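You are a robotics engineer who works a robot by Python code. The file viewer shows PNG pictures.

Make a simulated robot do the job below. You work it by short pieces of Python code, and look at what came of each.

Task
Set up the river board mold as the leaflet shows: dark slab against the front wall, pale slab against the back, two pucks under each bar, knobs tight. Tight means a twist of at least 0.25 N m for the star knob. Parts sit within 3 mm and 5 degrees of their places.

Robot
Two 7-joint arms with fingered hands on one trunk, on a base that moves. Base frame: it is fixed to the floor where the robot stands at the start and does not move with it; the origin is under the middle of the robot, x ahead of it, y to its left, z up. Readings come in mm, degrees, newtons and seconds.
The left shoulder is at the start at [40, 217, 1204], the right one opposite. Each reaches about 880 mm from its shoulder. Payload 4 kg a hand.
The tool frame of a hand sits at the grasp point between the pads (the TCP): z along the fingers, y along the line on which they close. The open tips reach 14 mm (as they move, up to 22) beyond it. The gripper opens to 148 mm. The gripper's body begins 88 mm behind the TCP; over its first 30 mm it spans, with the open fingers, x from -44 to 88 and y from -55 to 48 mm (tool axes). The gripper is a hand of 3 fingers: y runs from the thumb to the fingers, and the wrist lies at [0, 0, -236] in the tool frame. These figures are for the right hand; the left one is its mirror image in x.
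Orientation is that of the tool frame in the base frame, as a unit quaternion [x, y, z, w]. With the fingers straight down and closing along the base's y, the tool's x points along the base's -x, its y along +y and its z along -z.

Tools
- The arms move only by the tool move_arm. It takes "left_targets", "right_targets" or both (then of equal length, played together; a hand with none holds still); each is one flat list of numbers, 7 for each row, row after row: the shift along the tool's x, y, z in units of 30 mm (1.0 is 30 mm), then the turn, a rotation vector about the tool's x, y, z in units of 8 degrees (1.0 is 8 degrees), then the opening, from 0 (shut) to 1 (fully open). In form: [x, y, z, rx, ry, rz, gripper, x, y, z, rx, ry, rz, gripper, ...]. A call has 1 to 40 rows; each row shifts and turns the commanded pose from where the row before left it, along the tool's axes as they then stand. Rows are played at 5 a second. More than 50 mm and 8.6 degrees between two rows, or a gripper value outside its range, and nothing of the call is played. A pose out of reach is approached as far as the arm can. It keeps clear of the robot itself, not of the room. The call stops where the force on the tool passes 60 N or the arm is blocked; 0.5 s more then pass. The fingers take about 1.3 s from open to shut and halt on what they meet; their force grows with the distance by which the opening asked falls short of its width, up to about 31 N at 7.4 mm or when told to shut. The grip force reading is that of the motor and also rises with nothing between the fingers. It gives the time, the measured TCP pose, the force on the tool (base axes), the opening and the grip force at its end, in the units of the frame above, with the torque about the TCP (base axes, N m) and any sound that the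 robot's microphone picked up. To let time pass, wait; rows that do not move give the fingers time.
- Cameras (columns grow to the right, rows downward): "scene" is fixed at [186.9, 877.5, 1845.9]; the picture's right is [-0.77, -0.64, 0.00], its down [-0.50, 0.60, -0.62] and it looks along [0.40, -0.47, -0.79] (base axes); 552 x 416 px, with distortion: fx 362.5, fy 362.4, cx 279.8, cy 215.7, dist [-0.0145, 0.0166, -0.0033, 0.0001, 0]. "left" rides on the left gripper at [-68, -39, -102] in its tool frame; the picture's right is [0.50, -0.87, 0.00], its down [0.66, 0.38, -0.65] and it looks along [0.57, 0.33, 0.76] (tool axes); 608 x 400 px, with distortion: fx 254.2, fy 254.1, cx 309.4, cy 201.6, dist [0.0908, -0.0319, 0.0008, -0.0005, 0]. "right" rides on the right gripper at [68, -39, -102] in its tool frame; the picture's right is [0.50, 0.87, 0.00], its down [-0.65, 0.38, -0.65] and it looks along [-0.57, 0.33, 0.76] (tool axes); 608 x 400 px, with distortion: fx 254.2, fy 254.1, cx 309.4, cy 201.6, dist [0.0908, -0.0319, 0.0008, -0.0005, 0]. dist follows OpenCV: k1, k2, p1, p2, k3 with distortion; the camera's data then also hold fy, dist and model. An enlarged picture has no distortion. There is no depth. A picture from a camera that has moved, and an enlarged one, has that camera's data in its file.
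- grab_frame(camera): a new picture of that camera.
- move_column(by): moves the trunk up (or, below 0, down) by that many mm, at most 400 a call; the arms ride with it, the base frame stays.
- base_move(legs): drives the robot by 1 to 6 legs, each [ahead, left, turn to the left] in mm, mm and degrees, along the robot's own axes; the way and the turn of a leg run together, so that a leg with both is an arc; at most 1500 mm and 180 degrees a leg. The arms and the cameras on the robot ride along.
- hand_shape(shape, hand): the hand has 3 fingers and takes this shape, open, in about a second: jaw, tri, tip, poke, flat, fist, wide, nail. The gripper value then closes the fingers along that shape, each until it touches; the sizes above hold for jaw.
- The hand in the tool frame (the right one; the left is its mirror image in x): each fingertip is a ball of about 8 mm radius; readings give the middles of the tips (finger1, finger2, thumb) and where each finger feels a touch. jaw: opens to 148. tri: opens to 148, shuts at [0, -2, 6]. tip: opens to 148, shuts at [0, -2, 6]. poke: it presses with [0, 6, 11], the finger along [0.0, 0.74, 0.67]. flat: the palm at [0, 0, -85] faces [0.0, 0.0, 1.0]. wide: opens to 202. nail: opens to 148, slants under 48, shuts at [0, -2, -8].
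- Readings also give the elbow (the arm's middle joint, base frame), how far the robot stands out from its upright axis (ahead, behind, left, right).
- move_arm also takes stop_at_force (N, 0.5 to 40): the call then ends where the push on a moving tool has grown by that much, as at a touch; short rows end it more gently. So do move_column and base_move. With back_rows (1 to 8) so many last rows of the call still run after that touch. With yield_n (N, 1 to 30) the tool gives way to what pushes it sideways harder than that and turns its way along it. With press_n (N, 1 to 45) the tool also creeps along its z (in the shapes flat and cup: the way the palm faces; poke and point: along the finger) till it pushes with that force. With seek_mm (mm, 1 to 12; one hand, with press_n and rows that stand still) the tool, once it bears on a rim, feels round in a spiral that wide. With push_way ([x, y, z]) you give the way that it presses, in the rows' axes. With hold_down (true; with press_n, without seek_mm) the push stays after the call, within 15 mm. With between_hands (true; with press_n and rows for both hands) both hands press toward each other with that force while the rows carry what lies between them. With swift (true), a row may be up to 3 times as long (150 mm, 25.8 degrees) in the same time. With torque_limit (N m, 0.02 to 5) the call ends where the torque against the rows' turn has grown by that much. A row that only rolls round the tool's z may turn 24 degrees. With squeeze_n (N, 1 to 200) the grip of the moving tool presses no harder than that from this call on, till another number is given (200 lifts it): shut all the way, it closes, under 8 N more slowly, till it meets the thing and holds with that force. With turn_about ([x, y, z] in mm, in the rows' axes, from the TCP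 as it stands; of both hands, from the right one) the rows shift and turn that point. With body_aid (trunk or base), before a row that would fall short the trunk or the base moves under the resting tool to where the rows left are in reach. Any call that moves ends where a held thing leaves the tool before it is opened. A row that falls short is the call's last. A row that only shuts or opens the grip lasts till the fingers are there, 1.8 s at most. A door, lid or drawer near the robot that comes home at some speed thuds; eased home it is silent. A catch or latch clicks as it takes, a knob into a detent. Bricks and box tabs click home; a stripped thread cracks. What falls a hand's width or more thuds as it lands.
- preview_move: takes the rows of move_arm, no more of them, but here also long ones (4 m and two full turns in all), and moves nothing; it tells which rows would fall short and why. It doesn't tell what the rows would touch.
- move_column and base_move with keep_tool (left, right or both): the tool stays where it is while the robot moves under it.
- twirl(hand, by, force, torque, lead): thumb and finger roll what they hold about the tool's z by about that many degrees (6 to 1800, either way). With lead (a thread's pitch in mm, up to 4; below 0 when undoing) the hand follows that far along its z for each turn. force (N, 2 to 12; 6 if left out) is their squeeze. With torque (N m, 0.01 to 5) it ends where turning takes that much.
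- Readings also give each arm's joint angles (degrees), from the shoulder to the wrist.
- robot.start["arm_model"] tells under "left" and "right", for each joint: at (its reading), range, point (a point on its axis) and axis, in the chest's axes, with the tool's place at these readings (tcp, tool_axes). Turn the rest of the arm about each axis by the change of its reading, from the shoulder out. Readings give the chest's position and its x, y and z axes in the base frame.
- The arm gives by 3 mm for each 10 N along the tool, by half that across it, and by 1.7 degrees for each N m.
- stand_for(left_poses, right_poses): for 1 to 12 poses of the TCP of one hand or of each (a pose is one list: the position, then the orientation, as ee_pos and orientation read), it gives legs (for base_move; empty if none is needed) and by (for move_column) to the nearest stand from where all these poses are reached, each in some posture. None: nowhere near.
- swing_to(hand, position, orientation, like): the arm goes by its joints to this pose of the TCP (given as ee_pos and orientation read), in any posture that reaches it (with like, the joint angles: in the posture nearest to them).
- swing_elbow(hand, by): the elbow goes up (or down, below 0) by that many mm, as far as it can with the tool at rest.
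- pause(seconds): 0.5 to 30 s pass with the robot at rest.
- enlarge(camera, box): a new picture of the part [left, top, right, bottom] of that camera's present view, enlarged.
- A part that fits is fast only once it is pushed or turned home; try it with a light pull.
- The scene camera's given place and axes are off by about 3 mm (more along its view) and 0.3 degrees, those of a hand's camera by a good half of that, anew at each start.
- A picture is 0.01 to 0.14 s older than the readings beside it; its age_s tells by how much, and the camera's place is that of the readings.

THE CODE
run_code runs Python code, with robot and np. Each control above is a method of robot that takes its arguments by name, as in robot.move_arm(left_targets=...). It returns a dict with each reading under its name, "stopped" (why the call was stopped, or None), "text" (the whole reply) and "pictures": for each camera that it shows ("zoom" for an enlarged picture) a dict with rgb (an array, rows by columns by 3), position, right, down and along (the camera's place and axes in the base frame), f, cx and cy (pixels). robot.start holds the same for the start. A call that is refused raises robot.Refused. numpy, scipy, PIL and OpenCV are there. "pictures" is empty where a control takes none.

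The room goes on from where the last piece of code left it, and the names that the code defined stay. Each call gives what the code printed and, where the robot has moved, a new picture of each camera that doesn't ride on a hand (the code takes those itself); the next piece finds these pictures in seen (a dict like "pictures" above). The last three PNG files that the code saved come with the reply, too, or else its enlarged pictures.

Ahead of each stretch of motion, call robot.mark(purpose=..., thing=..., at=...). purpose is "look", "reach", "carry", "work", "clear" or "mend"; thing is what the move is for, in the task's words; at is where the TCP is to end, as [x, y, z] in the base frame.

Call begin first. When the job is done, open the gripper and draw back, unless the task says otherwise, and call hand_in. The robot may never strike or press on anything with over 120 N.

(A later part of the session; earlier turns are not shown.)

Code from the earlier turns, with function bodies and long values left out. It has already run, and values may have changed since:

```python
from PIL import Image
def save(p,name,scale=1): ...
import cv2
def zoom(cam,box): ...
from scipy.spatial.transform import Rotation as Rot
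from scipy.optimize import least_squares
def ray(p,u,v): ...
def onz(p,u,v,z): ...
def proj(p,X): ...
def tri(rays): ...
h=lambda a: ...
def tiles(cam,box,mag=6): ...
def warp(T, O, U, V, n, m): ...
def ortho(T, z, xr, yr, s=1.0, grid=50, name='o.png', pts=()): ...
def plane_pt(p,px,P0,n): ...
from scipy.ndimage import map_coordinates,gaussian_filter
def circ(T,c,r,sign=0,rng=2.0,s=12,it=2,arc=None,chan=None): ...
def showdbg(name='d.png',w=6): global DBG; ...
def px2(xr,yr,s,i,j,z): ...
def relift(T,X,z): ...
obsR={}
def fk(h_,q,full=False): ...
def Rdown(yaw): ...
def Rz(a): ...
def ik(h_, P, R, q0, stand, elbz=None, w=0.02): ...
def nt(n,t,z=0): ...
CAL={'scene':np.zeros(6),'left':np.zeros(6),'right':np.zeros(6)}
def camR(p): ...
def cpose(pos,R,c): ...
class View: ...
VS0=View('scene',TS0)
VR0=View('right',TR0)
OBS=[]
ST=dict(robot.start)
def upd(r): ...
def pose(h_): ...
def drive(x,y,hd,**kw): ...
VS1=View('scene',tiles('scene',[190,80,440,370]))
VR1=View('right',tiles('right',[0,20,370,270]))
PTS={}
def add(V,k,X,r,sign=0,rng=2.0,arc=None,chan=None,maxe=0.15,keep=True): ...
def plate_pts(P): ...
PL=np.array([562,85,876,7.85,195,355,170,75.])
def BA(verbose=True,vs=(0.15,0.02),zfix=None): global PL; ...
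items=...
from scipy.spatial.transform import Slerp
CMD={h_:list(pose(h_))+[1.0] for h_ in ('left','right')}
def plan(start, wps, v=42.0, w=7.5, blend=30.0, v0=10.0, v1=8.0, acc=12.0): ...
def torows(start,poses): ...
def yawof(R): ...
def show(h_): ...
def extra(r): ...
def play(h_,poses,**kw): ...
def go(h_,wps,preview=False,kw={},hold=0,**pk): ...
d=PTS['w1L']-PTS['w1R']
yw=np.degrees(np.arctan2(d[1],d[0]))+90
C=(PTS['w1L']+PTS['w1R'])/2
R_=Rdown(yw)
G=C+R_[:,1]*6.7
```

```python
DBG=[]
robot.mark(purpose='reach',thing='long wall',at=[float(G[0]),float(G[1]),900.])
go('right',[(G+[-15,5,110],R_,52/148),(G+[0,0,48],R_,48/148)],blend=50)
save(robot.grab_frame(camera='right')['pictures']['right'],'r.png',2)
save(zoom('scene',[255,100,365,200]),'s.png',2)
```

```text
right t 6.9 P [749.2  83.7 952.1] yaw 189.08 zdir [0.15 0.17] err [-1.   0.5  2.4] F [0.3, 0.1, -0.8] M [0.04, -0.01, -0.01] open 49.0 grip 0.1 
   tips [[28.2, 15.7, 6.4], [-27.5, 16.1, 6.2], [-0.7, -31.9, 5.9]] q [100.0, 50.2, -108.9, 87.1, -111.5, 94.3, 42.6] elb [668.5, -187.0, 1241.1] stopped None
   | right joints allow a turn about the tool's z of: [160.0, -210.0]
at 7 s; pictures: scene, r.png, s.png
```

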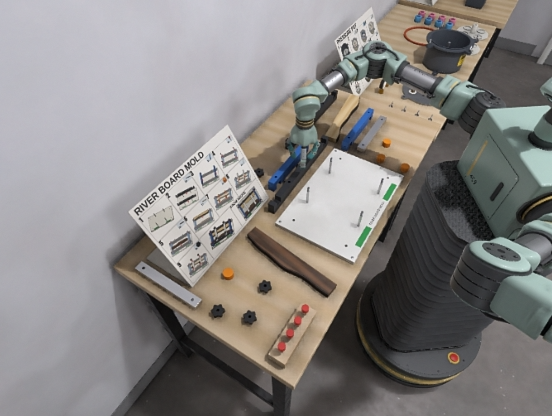

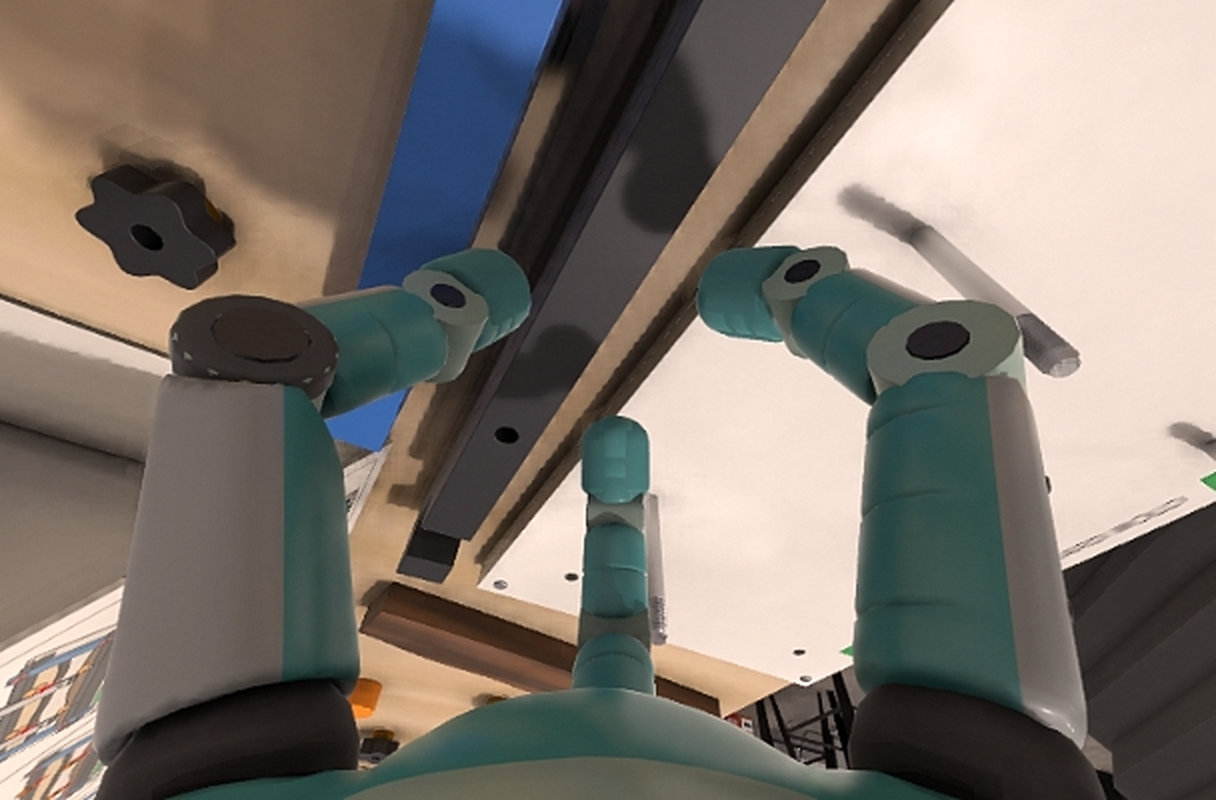

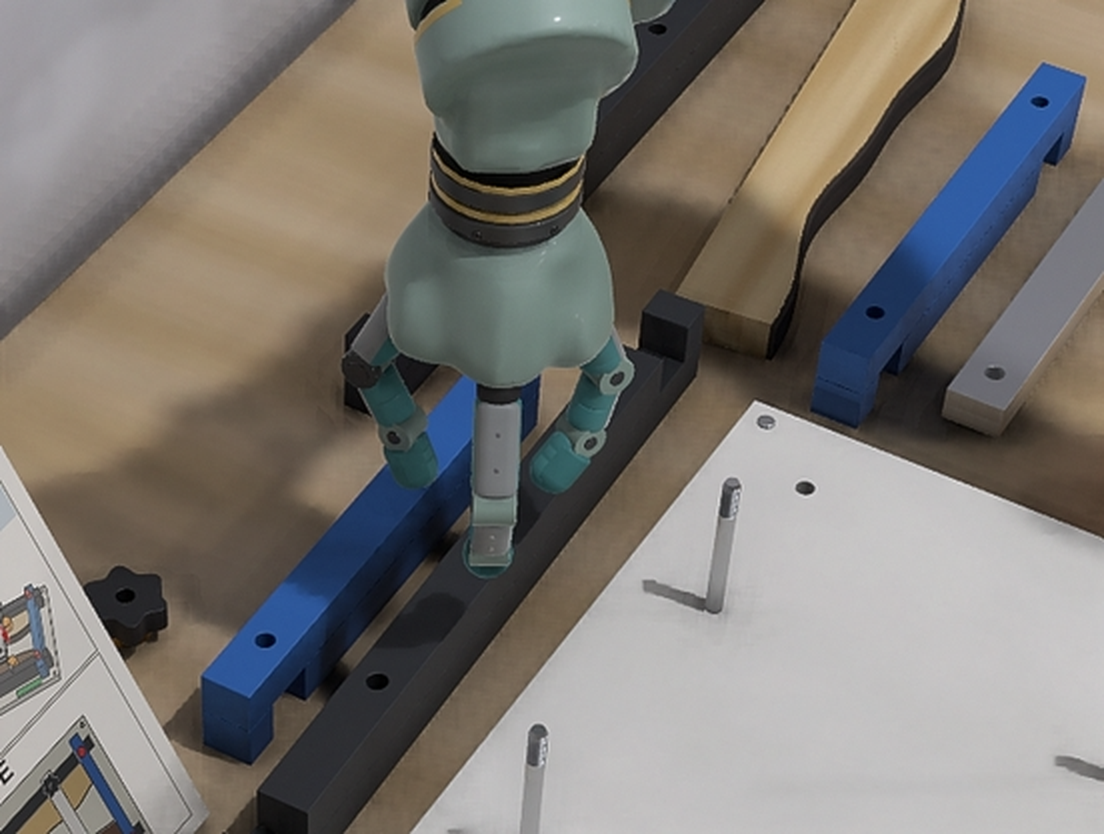

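```python
def around(cam,Xs,mag=6,V=None):
    # sharp tiles round the given 3D points
    p=robot.grab_frame(camera=cam)['pictures'][cam]; pos,R=cpose(np.array(p['position']),camR(p),CAL[cam])
    q=dict(p,position=pos,right=R[:,0],down=R[:,1],along=R[:,2]); H,W=p['rgb'].shape[:2]; w,hh=W/mag,H/mag; T=[];done=[]
    for X in Xs:
        if (np.array(X)-pos)@R[:,2]<10: continue
        u_,v_=proj(q,X)[0]
        if not(0<u_<W and 0<v_<H): continue
        if any(b[0]+w*.25<u_<b[2]-w*.25 and b[1]+hh*.25<v_<b[3]-hh*.25 for b in done): continue
        x=np.clip(u_-w/2,0,W-w); y=np.clip(v_-hh/2,0,H-hh); b=[x,y,x+w,y+hh]; done.append(b); T.append(zoom(cam,b))
    V=View(cam,T or [p]); V.full=p; return V
VR2=View('right',tiles('right',[20,60,560,360]))
VS2=View('scene',tiles('scene',[245,85,420,260]))
for k,r_,sg in (('w1L',4.8,1),('hBL',4.6,1),('hFL',4.6,1),('tBR',3,0),('tBL',3,0)):
    add(VR2,k,PTS[k],r_,sg,rng=2 if sg else 0.7)
add(VS2,'hFR',PTS['hFR'],4.6,1); add(VS2,'tFR',PTS['tFR'],3,0,rng=0.4)
zs_=zoom('scene',[255,100,365,200])
X=onz(View('scene',[zs_]).T[0],*h((125,597)),879.7); X=add(VS2,'k4',X,4.5,1); add(VR2,'k4',X,4.5,1)
showdbg(); BA()
p=robot.grab_frame(camera='right')['pictures']['right']; pc=View('right',[p]).T[0]; P,R=pose('right')
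for nm,px in (('DIP',(448,296)),('PIP',(260,332))):
    o,d=ray(pc,*h(px)); o=R.T@(o-P); d=R.T@d
    print(nm,[(o+d*(xx-o[0])/d[0]).round(1) for xx in (8,10,12)])
im=warp(VR2.T,P+R@np.array([0,-90,-80]),R[:,1]/8,R[:,2]/8,100*8,110*8)
for yy in range(-90,10,10): cv2.line(im,((yy+90)*8,0),((yy+90)*8,880),(255,255,0),1); cv2.putText(im,str(yy),((yy+90)*8+2,12),0,0.4,(255,0,0))
for zz in range(-80,30,10): cv2.line(im,(0,(zz+80)*8),(800,(zz+80)*8),(255,255,0),1); cv2.putText(im,str(zz),(2,(zz+80)*8-2),0,0.4,(255,0,0))
cv2.circle(im,(int((90-31.9)*8),int(85.9*8)),64,(255,0,255)); Image.fromarray(im).save('a.png')
```

```text
right w1L [742.81 168.07 901.37] r 5.47 e 0.497 REJ
right hBL [634.24 277.09 875.31] r 5.24 e 0.414 REJ
right hFL [442.63 249.91 875.31] r 4.93 e 0.521 REJ
right tBR [670.98  16.67 951.87] r 3.0 e 0.301 REJ
right tBL [647.02 184.68 951.87] r 3.0 e 0.23 REJ
scene hFR [ 489.91 -102.74  875.31] r 4.56 e 0.072 
scene tFR [477.02 -10.98 951.87] r 2.95 e 0.076 
scene k4 [876.44 183.3  879.7 ] r 4.38 e 0.084 
right k4 [876.5  182.77 879.7 ] r 4.39 e 0.362 REJ
cost 10.8 n 41
PL [562.16  86.86 875.48   7.94 195.63 355.96 170.44  76.55] sd [1.9  1.05 3.13 0.13 0.86 1.54 0.74 0.36]
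scene [-1.22 -1.93 -0.82  0.06 -0.16 -0.05] sd [2.4  1.95 3.49 0.05 0.09 0.11]
left [ 0. -0.  0.  0. -0.  0.] sd [1.7  1.7  2.5  0.17 0.17 0.17]
right [ 2.39  0.67  2.81  0.05 -0.11 -0.03] sd [0.89 1.35 1.74 0.04 0.09 0.1 ]
view err [[-0.01, 0.02, -0.0, -0.01, -0.0, -0.01], [0.02, -0.02, 0.01, 0.01, 0.0, 0.01]]
{'w1L': [742.9, 168.1, 901.5], 'b1L': [795.7, 180.3, 901.6], 'k1': [544.1, 524.2, 879.7], 'k2': [513.9, 623.6, 879.8], 'k3': [596.1, 668.1, 879.9], 'r2N': [677.2, 692.0, 875.9], 'pL': [660.5, 563.3, 879.1], 'p1': [398.3, 523.8, 933.7], 'p2': [392.7, 563.4, 933.7], 'p3': [387.2, 603.1, 933.9], 'p4': [381.5, 643.1, 933.7]}
DIP [array([  8. , -40.2, -12.9]), array([ 10. , -40.1, -15.9]), array([ 12. , -39.9, -18.9])]
PIP [array([  8. , -58.9, -40.5]), array([ 10. , -58.1, -42.5]), array([ 12. , -57.4, -44.6])]
at 7 s; pictures: d.png, a.png
```

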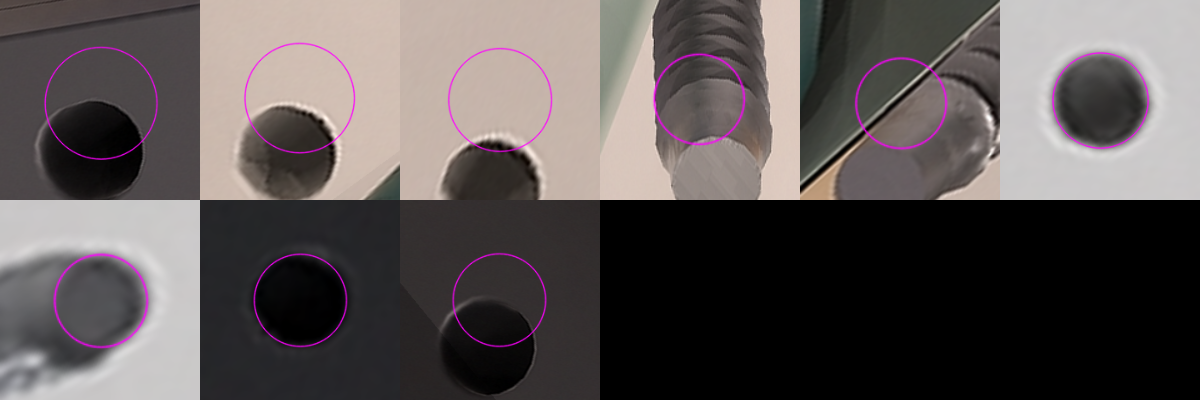

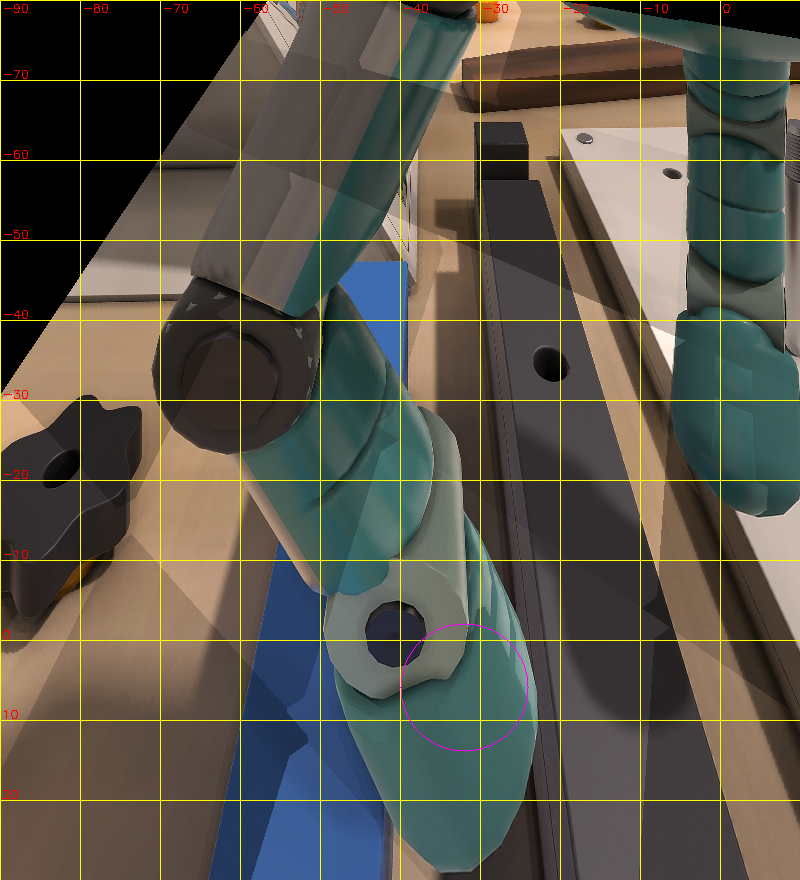

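```python
def hough(T,c,r,sign=0,search=8,s=6):
    c=np.array(c,float); R=r+search+1; n=int(2*R*s)
    im=warp(T,c+np.array([R,R,0]),[0,-1/s,0],[-1/s,0,0],n,n).astype(np.float32)
    im=cv2.GaussianBlur(im,(0,0),1.2); gx=cv2.Sobel(im,-1,1,0); gy=cv2.Sobel(im,-1,0,1)
    acc=np.zeros((n,n),np.float32)
    for t in np.radians(np.arange(0,360,6)):
        g=gx*np.cos(t)+gy*np.sin(t); tg=np.linalg.norm(-gx*np.sin(t)+gy*np.cos(t),axis=-1)
        g=np.linalg.norm(g,axis=-1) if sign==0 else sign*g.sum(-1)/1.73
        g=(g-tg).astype(np.float32); g=np.sign(g)*np.sqrt(np.minimum(np.abs(g),60))
        acc+=cv2.warpAffine(g,np.float32([[1,0,-r*s*np.cos(t)],[0,1,-r*s*np.sin(t)]]),(n,n))
    I,J=np.meshgrid(np.arange(n),np.arange(n)); acc[np.hypot(I-R*s,J-R*s)>search*s]=-1e9
    j,i=np.unravel_index(acc.argmax(),acc.shape); return c+np.array([R-j/s,R-i/s,0])
def find(V,k,X,r,sign=0,search=6,**kw):
    return add(V,k,hough(V.T,X,r,sign,search),r,sign,rng=0.6 if r<4 else 0.9,**kw)
for k,r_,sg in (('w1L',4.8,1),('hBL',4.6,1),('hFL',4.6,1),('tBR',3,0),('tBL',3,0),('k4',4.5,1)):
    c=find(VR2,k,PTS[k],r_,sg,search=10); print('   d',(c-PTS[k]).round(2))
showdbg(); BA()
```

```text
right w1L [738.06 168.82 901.51] r 4.97 e 0.055 
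   d [-4.86  0.69  0.  ]
right hBL [629.03 277.96 875.48] r 4.61 e 0.054 
   d [-5.43  1.32  0.  ]
right hFL [434.55 250.4  875.48] r 4.54 e 0.093 
   d [-6.15  0.78  0.  ]
right tBR [665.64  15.48 952.03] r 2.99 e 0.022 
   d [-5.16 -0.48  0.  ]
right tBL [641.53 185.86 952.03] r 3.01 e 0.046 
   d [-5.74  1.1   0.  ]
right k4 [872.02 183.88 879.7 ] r 4.44 e 0.022 
   d [-4.43  0.58  0.  ]
cost 19.4 n 52
PL [559.76  85.62 878.09   7.8  194.67 354.36 169.67  76.16] sd [0.25 0.25 1.93 0.05 0.16 0.25 0.15 0.13]
scene [-0.37 -3.39  3.78  0.08 -0.04  0.04] sd [0.88 1.51 1.74 0.05 0.04 0.05]
left [-0.  0.  0.  0.  0. -0.] sd [1.7  1.7  2.5  0.17 0.17 0.17]
right [ 2.58  0.36  1.41  0.09 -0.16  0.12] sd [0.36 1.27 1.48 0.03 0.04 0.04]
view err [[-0.05, -0.01, 0.03, -0.01, -0.01, -0.02], [0.1, -0.02, 0.06, 0.0, 0.01, 0.01], [-0.03, 0.03, -0.09, 0.0, -0.01, 0.01]]
{'w1L': [739.7, 166.1, 904.0], 'b1L': [792.3, 178.0, 904.0], 'k1': [542.8, 520.9, 882.3], 'k2': [512.9, 619.9, 882.5], 'k3': [594.9, 663.9, 882.5], 'r2N': [675.6, 687.5, 878.4], 'pL': [658.6, 559.4, 881.7], 'p1': [397.7, 520.9, 936.2], 'p2': [392.3, 560.4, 936.2], 'p3': [386.9, 599.9, 936.4], 'p4': [381.4, 639.6, 936.2], 'k4': [872.2, 180.8, 882.2]}
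at 7 s; pictures: d.png
```

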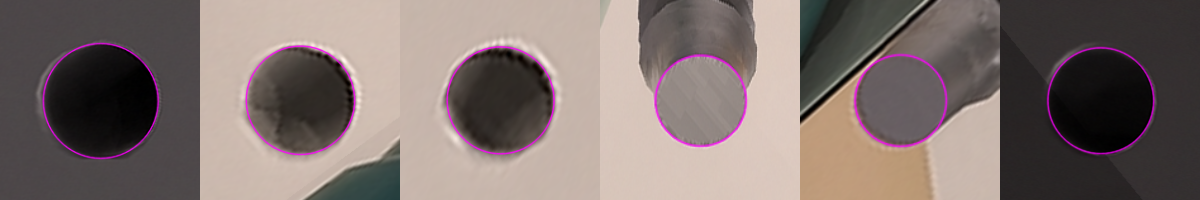

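```python
def sample(T,X):
    sh=X.shape[:-1]; X=X.reshape(-1,3); out=np.full((len(X),3),np.nan); N=X.reshape(sh+(3,))
    best=np.full(sh[0],-1e9); out=out.reshape(sh+(3,))
    for p in T:
        H,W=p['rgb'].shape[:2]; uv=proj(p,X).reshape(sh+(2,))
        s=np.minimum(np.minimum(uv[...,0],W-1-uv[...,0]),np.minimum(uv[...,1],H-1-uv[...,1])).reshape(sh[0],-1).min(1)
        fr=(((X-p['position'])@p['along']).reshape(sh[0],-1)>5).all(1)
        mk=(s>1)&(s>best)&fr
        if mk.any():
            for i in range(3): out[mk,...,i]=map_coordinates(p['rgb'][...,i].astype(np.float32),[uv[mk][...,1],uv[mk][...,0]],order=1)
            best[mk]=s[mk]
    return out
from scipy.ndimage import gaussian_filter1d
def seg(a,b,step=8.):
    a=np.array(a,float);b=np.array(b,float);L=np.linalg.norm(b-a);n=max(2,int(round(L/step))); t=(np.arange(n)+0.5)/n
    return a+t[:,None]*(b-a),np.tile((b-a)/L,(n,1)),np.full(n,min(3,L/n/2))
def ring(c,r,n=16,arc=(0,360)):
    t=np.radians(arc[0]+(np.arange(n)+.5)*(arc[1]-arc[0])/n)
    return np.array(c)+r*np.stack([np.cos(t),np.sin(t),0*t],1),np.stack([-np.sin(t),np.cos(t),0*t],1),np.full(n,0.1*r)
def cat(L): return [np.concatenate([l[i] for l in L]) for i in range(len(L[0]))]
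def E(s,n1,n2): return s+(np.tile(np.array(n1,float),(len(s[0]),1)),np.tile(np.array(n2,float),(len(s[0]),1)))
# object frame: x along the length, y across, z up, origin in the middle of the top
def barmodel(kind,D,fix=None):
    L,W,H,hs,hr=D[:5]; F=fix if fix is not None else D; up=[0,0,1];dn=[0,0,-1]; o=[]
    def sg(a,b,n): 
        a=np.array(a,float);b=np.array(b,float); t=(np.arange(n)+0.5)/n; l=np.linalg.norm(b-a)
        return a+t[:,None]*(b-a),np.tile((b-a)/l,(n,1)),np.full(n,min(3,l/n/2))
    for s in (-1,1):
        if kind=='wall':
            o.append(E(sg([-D[5],s*W/2,0],[D[5],s*W/2,0],40),up,[0,s,0])); o.append(E(sg([-L/2,s*W/2,-H],[L/2,s*W/2,-H],44),dn,[0,s,0]))
            o.append(E(sg([s*D[5],-W/2+2,0],[s*D[5],W/2-2,0],4),up,[s,0,0])); o.append(E(sg([s*D[6],-W/2+2,0],[s*D[6],W/2-2,0],4),up,[-s,0,0]))
            for e in (-1,1): o.append(E(sg([e*(D[6]+2),s*W/2,0],[e*(L/2-2),s*W/2,0],3),up,[0,s,0]))
        else:
            o.append(E(sg([-L/2,s*W/2,0],[L/2,s*W/2,0],36),up,[0,s,0])); b=D[5] if kind=='blue' else L/2
            o.append(E(sg([-b,s*W/2,-H],[b,s*W/2,-H],28),dn,[0,s,0]))
            if kind=='blue':
                for e in (-1,1): o.append(E(sg([e*(D[6]+2),s*W/2,-H],[e*(L/2-2),s*W/2,-H],3),dn,[0,s,0]))
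        o.append(E(sg([s*L/2,-W/2+2,0],[s*L/2,W/2-2,0],4),up,[s,0,0])); o.append(E(sg([s*L/2,-W/2+2,-H],[s*L/2,W/2-2,-H],4),dn,[s,0,0]))
        if hr>0: o.append(E(ring([s*hs/2,0,0],hr),up,up))
    return cat(o)
def teal(c):
    return (c[...,1]>c[...,0]*1.12+4)&(c[...,1]>c[...,2]*0.85)
def fitobj(model,D,P,R,views,free='xyzrpw',freeD=(),rngs=(3,1.5,0.8),name=None,minG=2.0,prior=None,quiet=False):
    D=np.array(D,float);P=np.array(P,float); idx=['xyzrpw'.index(c) for c in free]; freeD=list(freeD); P00,R00=P.copy(),R.copy()
    for rng in rngs:
        X,Tg,hl,N1,N2=model(D); ob=[]
        for V in views:
            T=V.T; c=T[0]['position']; Xw=X@R.T+P; Tw=Tg@R.T; v=Xw-c; dist=np.linalg.norm(v,axis=1); v/=dist[:,None]
            vis=((N1@R.T*v).sum(1)<-0.03)|((N2@R.T*v).sum(1)<-0.03)
            m=np.cross(Tw,v); nm=np.linalg.norm(m,axis=1); m/=nm[:,None]
            rr=rng*(1 if V.cam=='scene' else 0.8); ss=np.arange(-rr-1,rr+1,0.05); al=np.linspace(-1,1,7)
            S=Xw[:,None,None]+ss[None,None,:,None]*m[:,None,None]+(al[None,:]*hl[:,None])[:,:,None,None]*Tw[:,None,None]
            col=sample(T,S); ok=vis&~np.isnan(col).any((1,2,3)); col=np.nan_to_num(col)
            ok&=teal(col).mean((1,2))<0.1
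            col=np.sqrt(np.maximum(col.mean(1),0))*16
            G=np.linalg.norm(gaussian_filter1d(col,5 if V.cam=='scene' else 2.5,axis=1,order=1),axis=-1)/0.05
            Gw=G*(np.abs(ss)<=rr)*np.exp(-0.5*(ss/(1.2*rr))**2); j=Gw.argmax(1); ar=np.arange(len(j))
            for _ in range(6): j=np.clip(j+(G[ar,np.minimum(j+1,len(ss)-1)]>G[ar,j])-1*(G[ar,np.maximum(j-1,0)]>G[ar,j]),0,len(ss)-1)
            ok&=(G[ar,j]>minG*3)&(np.abs(ss[j])<rr)
            Y=Xw+ss[j][:,None]*m; ob.append((V,np.where(ok)[0],Y[ok],m[ok]))
        def ap(x):
            q=np.zeros(6);q[idx]=x[:len(idx)]; d=D.copy(); d[freeD]+=x[len(idx):]
            return P+R@q[:3],R@Rot.from_rotvec(np.radians(q[3:])).as_matrix(),d
        def f(x,det=False):
            p,r,d=ap(x); Xw=model(d)[0]@r.T+p
            out=[((Xw[i]-Y)*m).sum(1)/(0.2 if V.cam=='scene' else 0.1) for V,i,Y,m in ob]
            if det: return out
            if prior is not None: out.append(np.concatenate([R00.T@(p-P00),np.degrees(Rot.from_matrix(R00.T@r).as_rotvec())])/np.array(prior))
            return np.concatenate(out+[x*0.01])
        s=least_squares(f,np.zeros(len(idx)+len(freeD)),loss='cauchy',f_scale=max(1.2,rng*1.2)); det=f(s.x,True); P,R,D=ap(s.x)
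    sd=np.sqrt(np.diag(np.linalg.pinv(s.jac.T@s.jac)))
    if not quiet: print('fit P',P.round(2),'zyx',Rot.from_matrix(R).as_euler('ZYX',degrees=True).round(2),'D',D.round(2),'\n   sd',sd.round(2),[(V.cam,len(e),int((abs(e)<2).sum()),round(float(np.median(abs(e))),2)) for (V,*_),e in zip(ob,det) if len(e)])
    if name:
        ims=[];X=model(D)[0]; Lx=np.abs(X[:,0]).max()+15; sc=min(8,1400/(2*Lx)); hw=np.abs(X[:,1]).max()+40
        for (V,i,Y,m),e in zip(ob,det):
            O=P+R@np.array([-Lx,hw,0]); im=warp(V.T,O,R[:,0]/sc,-R[:,1]/sc,int(2*Lx*sc),int(2*hw*sc)); c=V.T[0]['position']
            im=(255*(im/255.)**0.7).astype(np.uint8)
            def tp(y):
                y=c+(y-c)*((P-c)@R[:,2])/((y-c)@R[:,2]); q=R.T@(y-O); return int(q[0]*sc*16),int(-q[1]*sc*16)
            for y,ee in zip(Y,e): cv2.circle(im,tp(y),24,(0,255,0) if abs(ee)<2 else (255,0,0),-1,cv2.LINE_AA,4)
            ims.append(im)
        Image.fromarray(np.vstack(ims)).save(name)
    return P,R,D
wallm=lambda D:barmodel('wall',D); bluem=lambda D:barmodel('blue',D); barm=lambda D:barmodel('bar',D)
Rw=Rz(99.24); Pw=PTS['w1L']-Rw[:,0]*84.85
Pw,Rw,DW=fitobj(wallm,[422,24,42,169.7,4.85,164.7,189.7],Pw,Rw,[VS0,VR0,VR2],free='xyzw',freeD=range(7),name='a.png')
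Rb=Rz(98.3); Pb=PTS['b1L']-Rb[:,0]*97.3
Pb1,Rb1,DB=fitobj(bluem,[259,24,42,194.7,4.55,84.8,109.8],Pb,Rb,[VS0,VR0,VR2],free='xyzw',freeD=range(5),name='b.png')
```

```text
fit P [753.12  82.36 903.81] zyx [99.14  0.    0.  ] D [418.86  24.84  43.12 169.73   4.78 163.96 190.49] 
   sd [0.02 0.02 0.02 0.01 0.08 0.03 0.04 0.07 0.02 0.05 0.06] [('scene', 174, 156, 1.14), ('right', 192, 179, 0.6), ('right', 106, 88, 0.7)]
fit P [806.43  81.73 903.6 ] zyx [98.28  0.    0.  ] D [259.5   24.9   42.2  194.65   4.46  84.8  109.8 ] 
   sd [0.03 0.04 0.03 0.01 0.09 0.04 0.12 0.08 0.03] [('scene', 150, 132, 1.31), ('right', 113, 111, 0.41), ('right', 29, 23, 0.78)]
at 7 s; pictures: a.png, b.png
```

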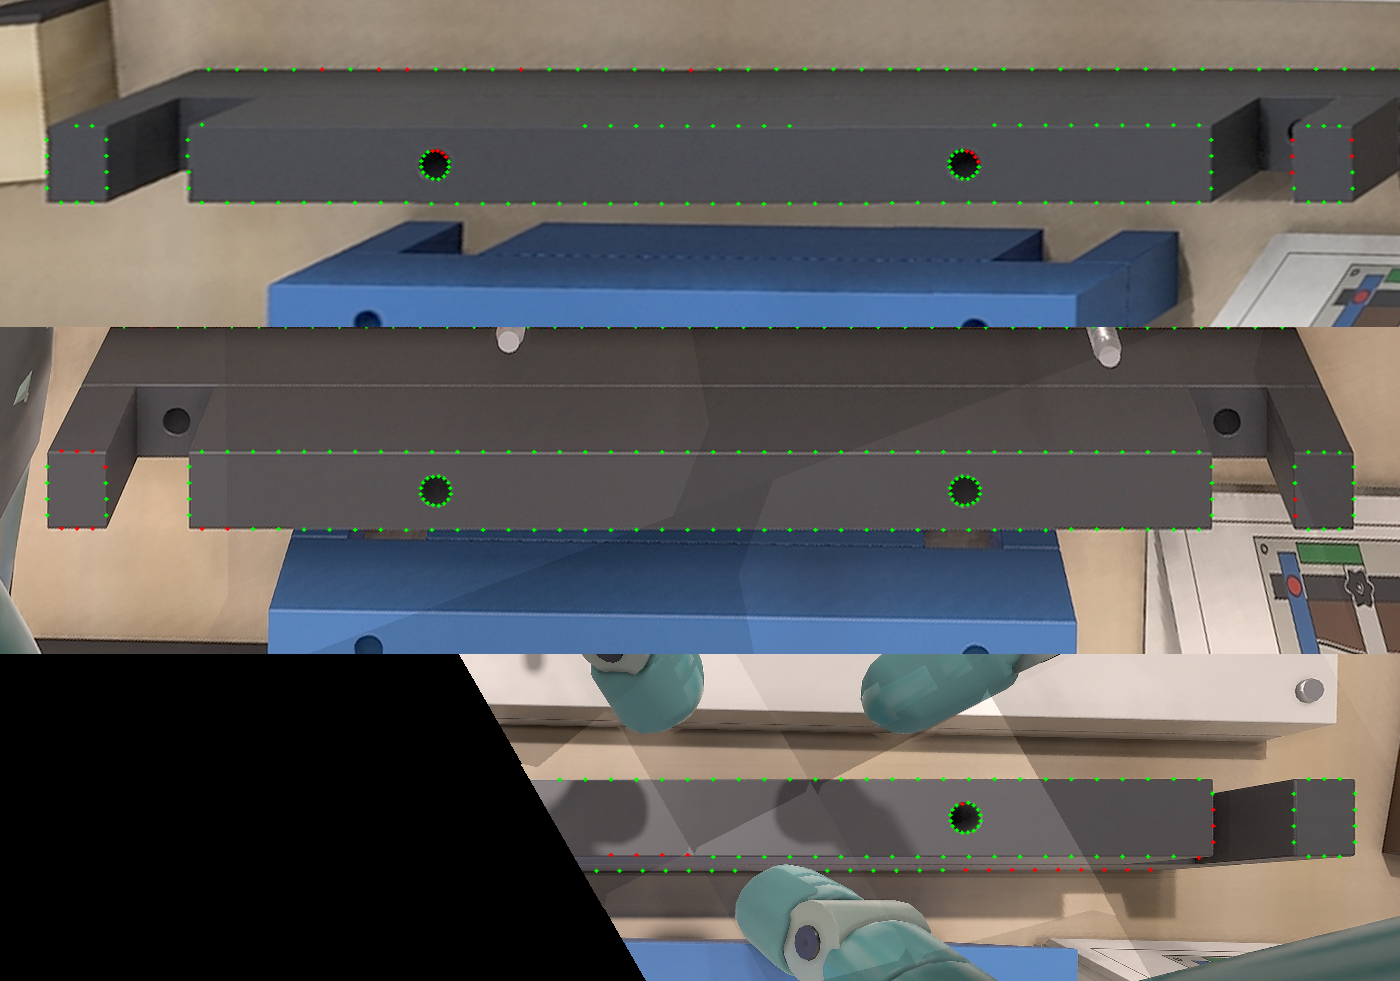

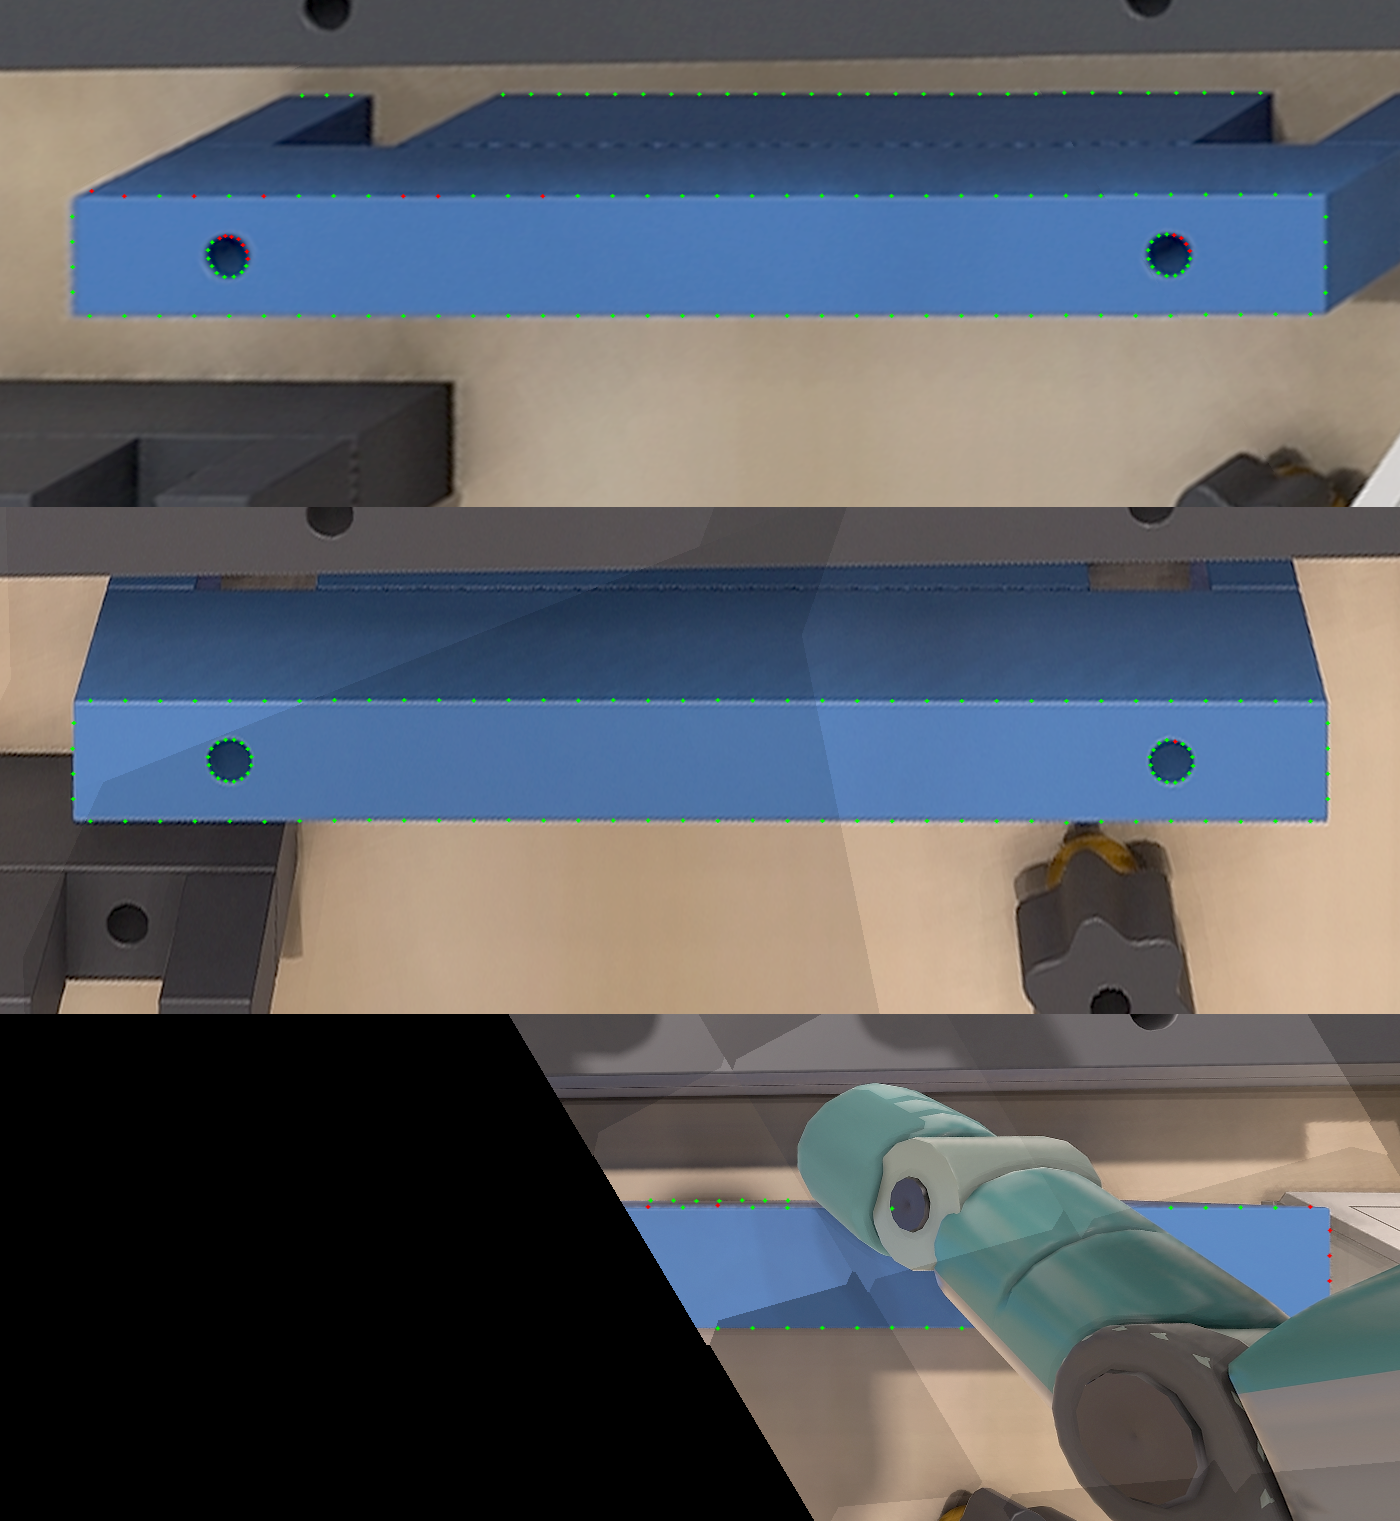

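```python
def err(h_):
    P,R=pose(h_); return P-CMD[h_][0],R@CMD[h_][1].T
def comp(h_,P,R):
    e,Er=err(h_); return np.array(P,float)-e,Er.T@R
R_=Rdown(189.14); G=Pw+R_[:,1]*7.5; G[2]=903.5-12+6
robot.mark(purpose='reach',thing='long wall',at=G.tolist())
p,r_=comp('right',G,R_)
go('right',[(p+[0,0,35],r_,44.5/148),(p,r_,44.5/148)],v=8,v0=6,v1=4,blend=5,kw=dict(stop_at_force=6))
print(G,pose('right')[0]-G)
save(robot.grab_frame(camera='right')['pictures']['right'],'r.png',2)
```

```text
right t 9.6 P [745.2  78.8 897.6] yaw 189.08 zdir [0.15 0.17] err [-1.5 -1.8  2.5] F [0.6, -0.8, -0.5] M [0.02, -0.02, -0.02] open 43.6 grip 0.0 
   tips [[25.8, 14.4, 5.9], [-25.6, 15.3, 5.4], [0.0, -30.7, 5.8]] q [93.2, 50.2, -108.3, 86.8, -113.0, 88.0, 46.0] elb [669.3, -182.6, 1209.9] stopped None
   | right joints allow a turn about the tool's z of: [130.0, -220.0]
[745.71742413  81.17221709 897.5       ] [-0.51742413 -2.37221709  0.1       ]
at 10 s; pictures: scene, r.png
```

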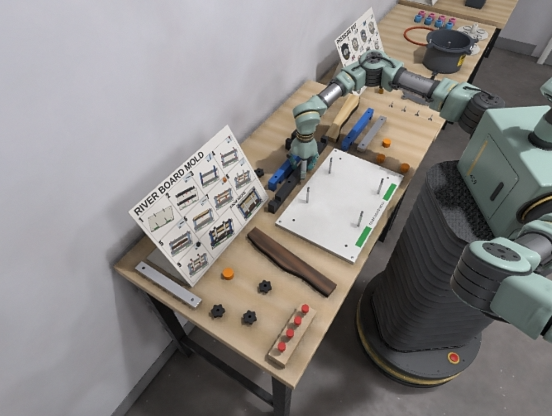

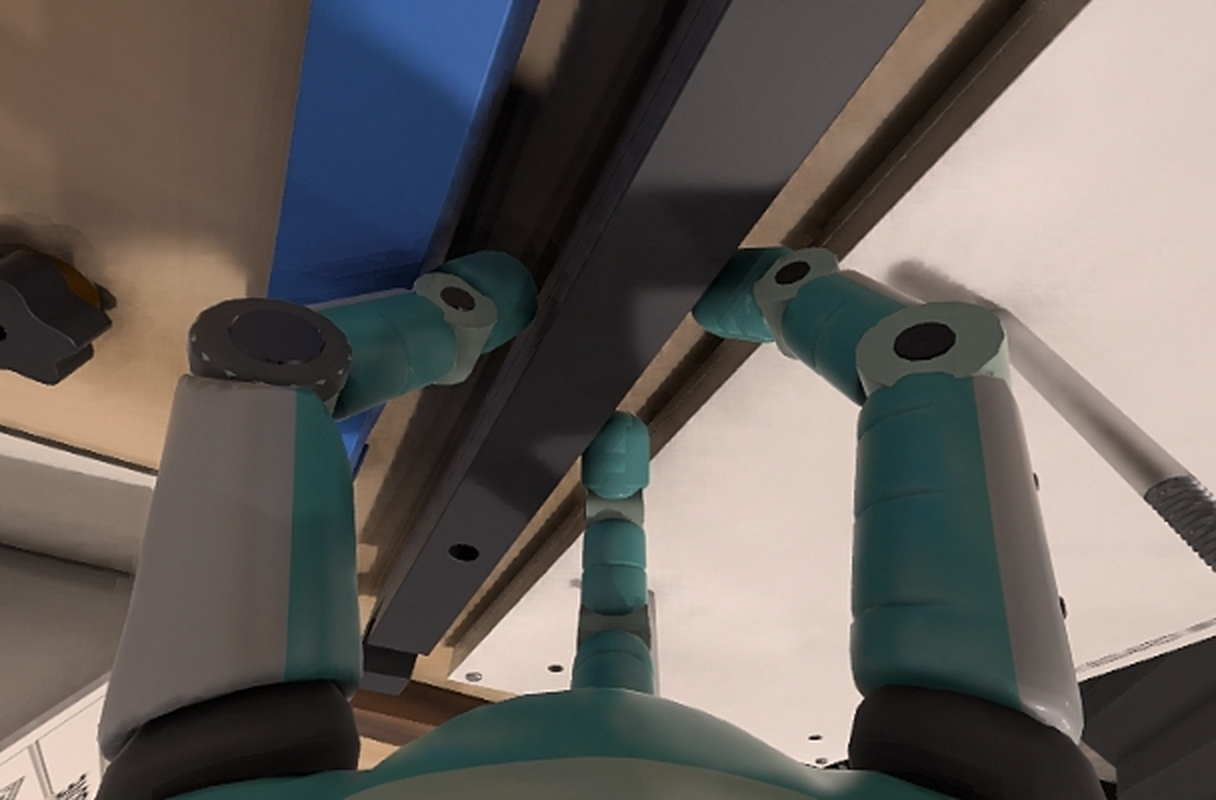

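```python
def grip(h_,g,n=1,**kw):
    return play(h_,[[CMD[h_][0],CMD[h_][1],g]]*n,**kw)
def line(P,R,L,n=9): return [P+R[:,0]*s for s in np.linspace(-L/2,L/2,n)]
r=grip('right',0.0)
V=around('right',line(Pw,Rw,420,22)+[PTS[k] for k in('hBL','hFL','tBL')])
P1,R1_,_=fitobj(wallm,DW,Pw,Rw,[V],free='xyzrpw',name='a.png')
P,R=pose('right'); print('in hand',(R.T@(P1-P)).round(2))
```

```text
right t 11.7 P [746.3  79.3 895.4] yaw 189.08 zdir [-0.22 -0.26] err [-0.4 -1.3  0.3] F [1.0, 0.5, 0.1] M [-0.01, -0.06, -0.1] open 27.6 grip 30.9 
   tips [[10.3, 7.9, 0.8], [-1.6, 7.6, 4.2], [-0.6, -28.1, 5.8]] q [93.1, 49.9, -108.4, 86.2, -112.6, 88.3, 45.4] elb [673.1, -184.1, 1209.0] stopped None
   | left_mean force: [-0.24, -0.03, -0.04] | right_mean force: [-0.28, 0.32, 0.35] | right_touch: [[7.9, 4.9, 2.7], [0.3, 3.6, 2.3], [-0.5, -23.6, 5.9]] | right joints allow a turn about the tool's z of: [130.0, -220.0]
fit P [763.71  58.6  924.25] zyx [99.47  3.4   4.41] D [418.86  24.84  43.12 169.73   4.78 163.96 190.49] 
   sd [0.33 0.05 0.19 0.06 0.08 0.03] [('right', 58, 47, 0.25)]
in hand [ 23.3  -13.79 -28.83]
at 12 s; pictures: scene, a.png
```

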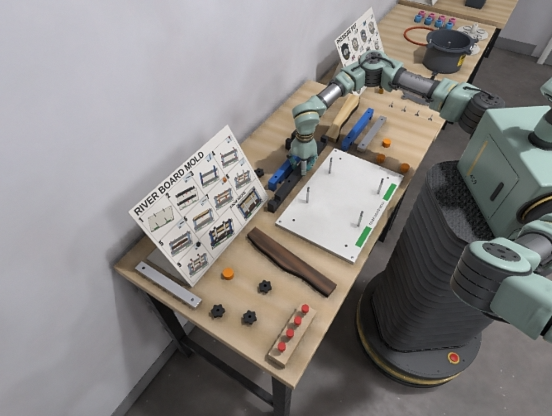

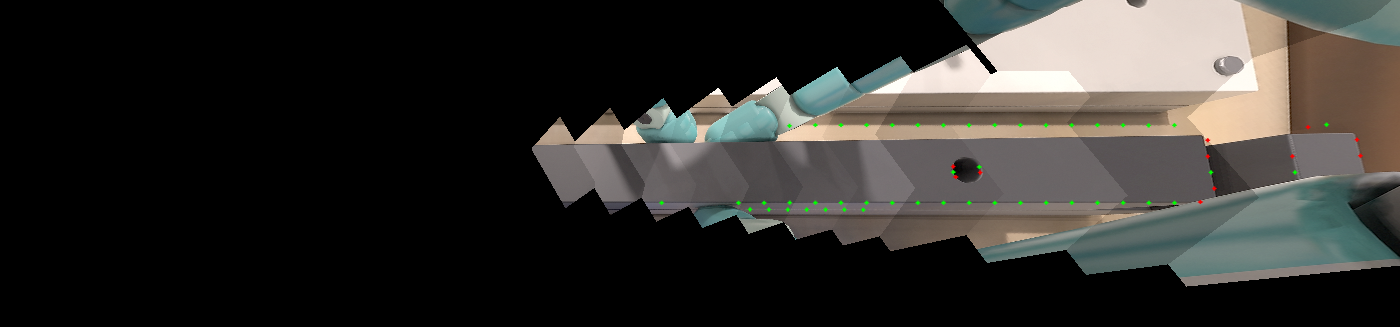

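```python
save(robot.grab_frame(camera='right')['pictures']['right'],'r.png',2)
save(zoom('scene',[262,125,340,215]),'s.png',2)
def band(cam,P,R,L,extra_=(),mag=4):
    return around(cam,[P+R[:,0]*s+R[:,1]*w+R[:,2]*z for s in np.linspace(-L/2,L/2,25) for w,z in ((12,0),(-12,0),(0,-40))]+list(extra_),mag=mag)
V=band('right',Pw,Rw,420); Vs=band('scene',Pw,Rw,420,mag=6)
P1,R1_,_=fitobj(wallm,DW,Pw,Rw,[V,Vs],free='xyw',name='a.png',rngs=(6,3,1.5,0.8))
P,R=pose('right'); print('in hand',(R.T@(P1-P)).round(2))
```

```text
fit P [757.    80.9  903.81] zyx [98.91  0.    0.  ] D [418.86  24.84  43.12 169.73   4.78 163.96 190.49] 
   sd [0.07 0.02 0.01] [('right', 99, 64, 0.66), ('scene', 84, 45, 1.83)]
in hand [  0.15 -10.78  -8.46]
at 12 s; pictures: r.png, s.png, a.png
```

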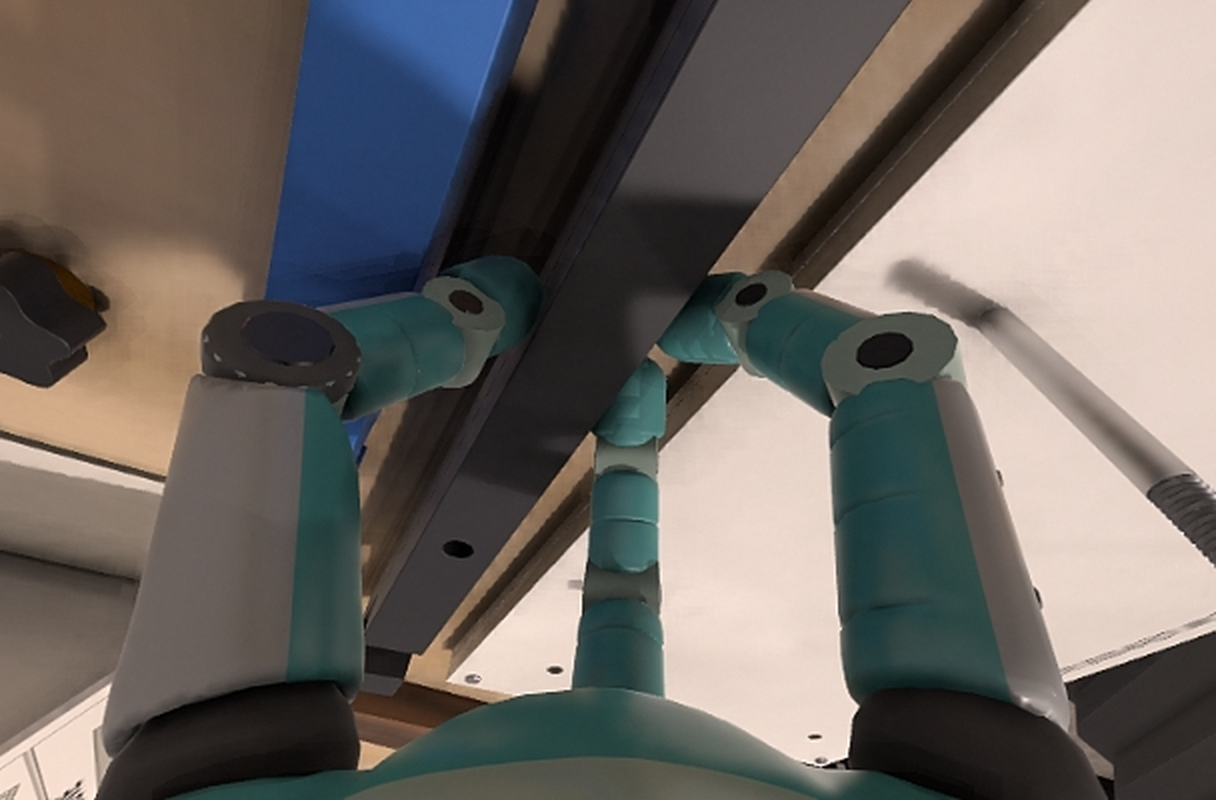

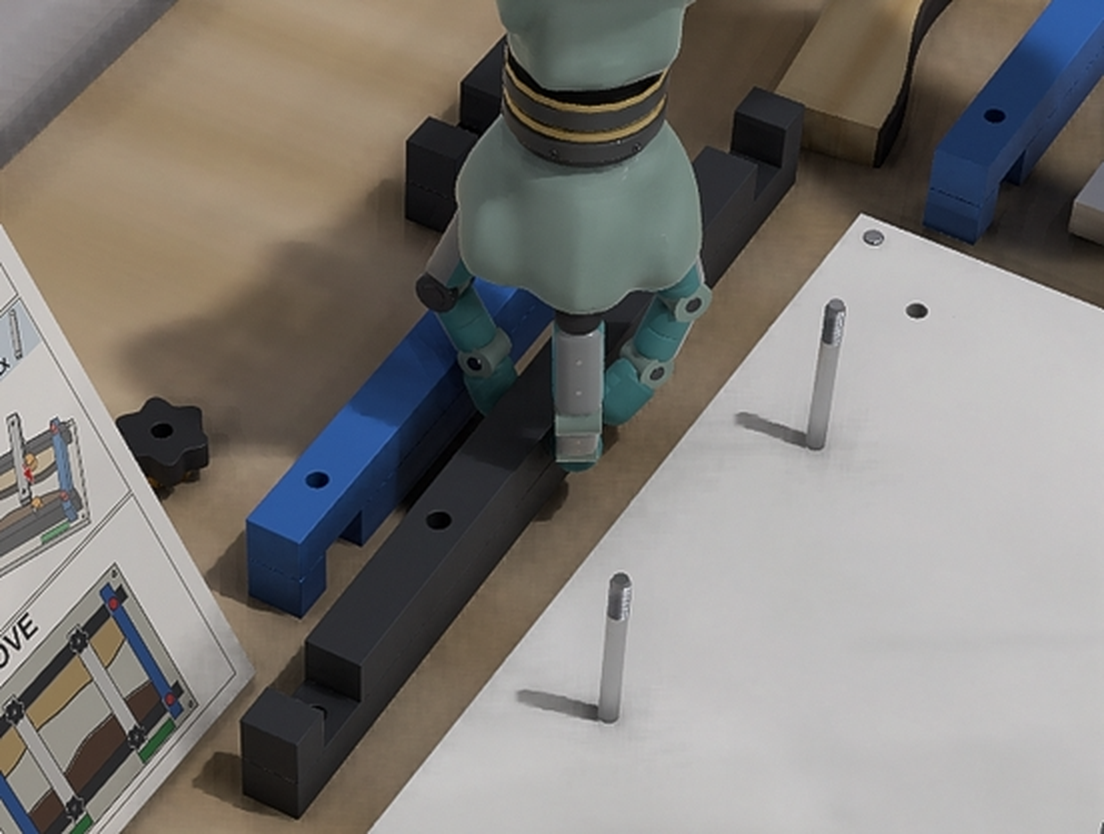

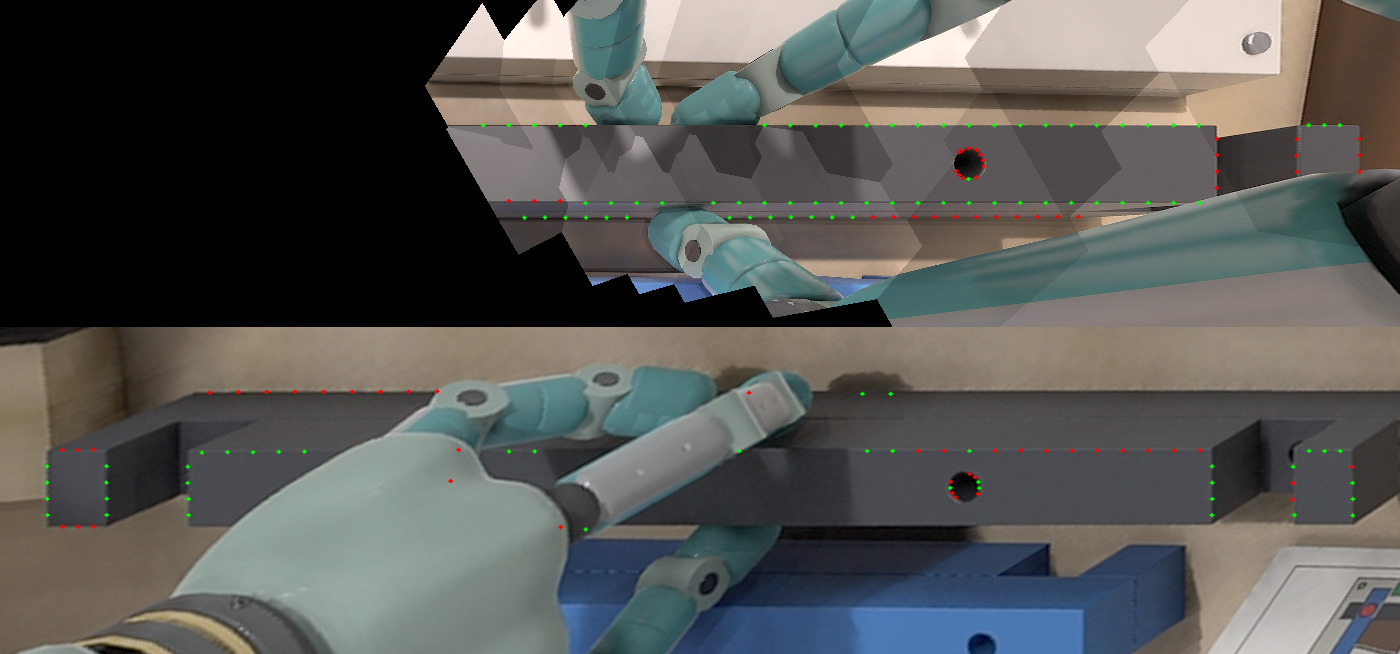

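```python
VR3=around('right',[PTS[k] for k in('hBL','hFL','tBL','tBR','k4','tFL','tFR','hFR')])
for k,r_,sg in (('hBL',4.6,1),('hFL',4.6,1),('k4',4.5,1)):
    c=find(VR3,k,PTS[k],r_,sg,search=8,maxe=0.2); print('   d',(c-PTS[k]).round(2))
showdbg(); BA(False)
P,R=pose('right'); print(R.T@(VR3.pos-P), (R.T@VR3.R).T.round(4))
```

```text
right hBL [633.26 275.69 878.09] r 4.49 e 0.074 
   d [1.12 1.32 0.  ]
right hFL [439.95 249.81 878.09] r 4.31 e 0.097 
   d [0.67 1.86 0.  ]
right k4 [880.23 180.81 882.23] r 2.9 e 0.0 REJ
   d [8. 0. 0.]
cost 48.5 n 56
PL [559.94  86.19 877.58   7.86 194.65 354.42 169.7   76.18] sd [0.26 0.31 1.94 0.06 0.14 0.23 0.14 0.12]
scene [-0.04 -2.48  3.81  0.09 -0.07 -0.01] sd [0.88 1.5  1.74 0.05 0.04 0.05]
left [ 0. -0.  0. -0.  0. -0.] sd [1.7  1.7  2.5  0.17 0.17 0.17]
right [ 2.69  0.34  2.05  0.1  -0.12  0.06] sd [0.36 1.28 1.49 0.03 0.04 0.04]
view err [[-0.03, 0.01, 0.01, -0.01, -0.01, -0.01], [0.07, -0.03, 0.06, 0.0, 0.01, 0.02], [-0.73, 0.09, -0.05, -0.0, -0.03, 0.02], [0.51, -0.07, -0.01, 0.01, 0.03, -0.03]]
[  66.03079721  -40.67529018 -105.4305202 ] [[ 5.003e-01  8.659e-01  3.000e-04]
 [-6.541e-01  3.782e-01 -6.551e-01]
 [-5.673e-01  3.275e-01  7.555e-01]]
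at 12 s; pictures: d.png
```

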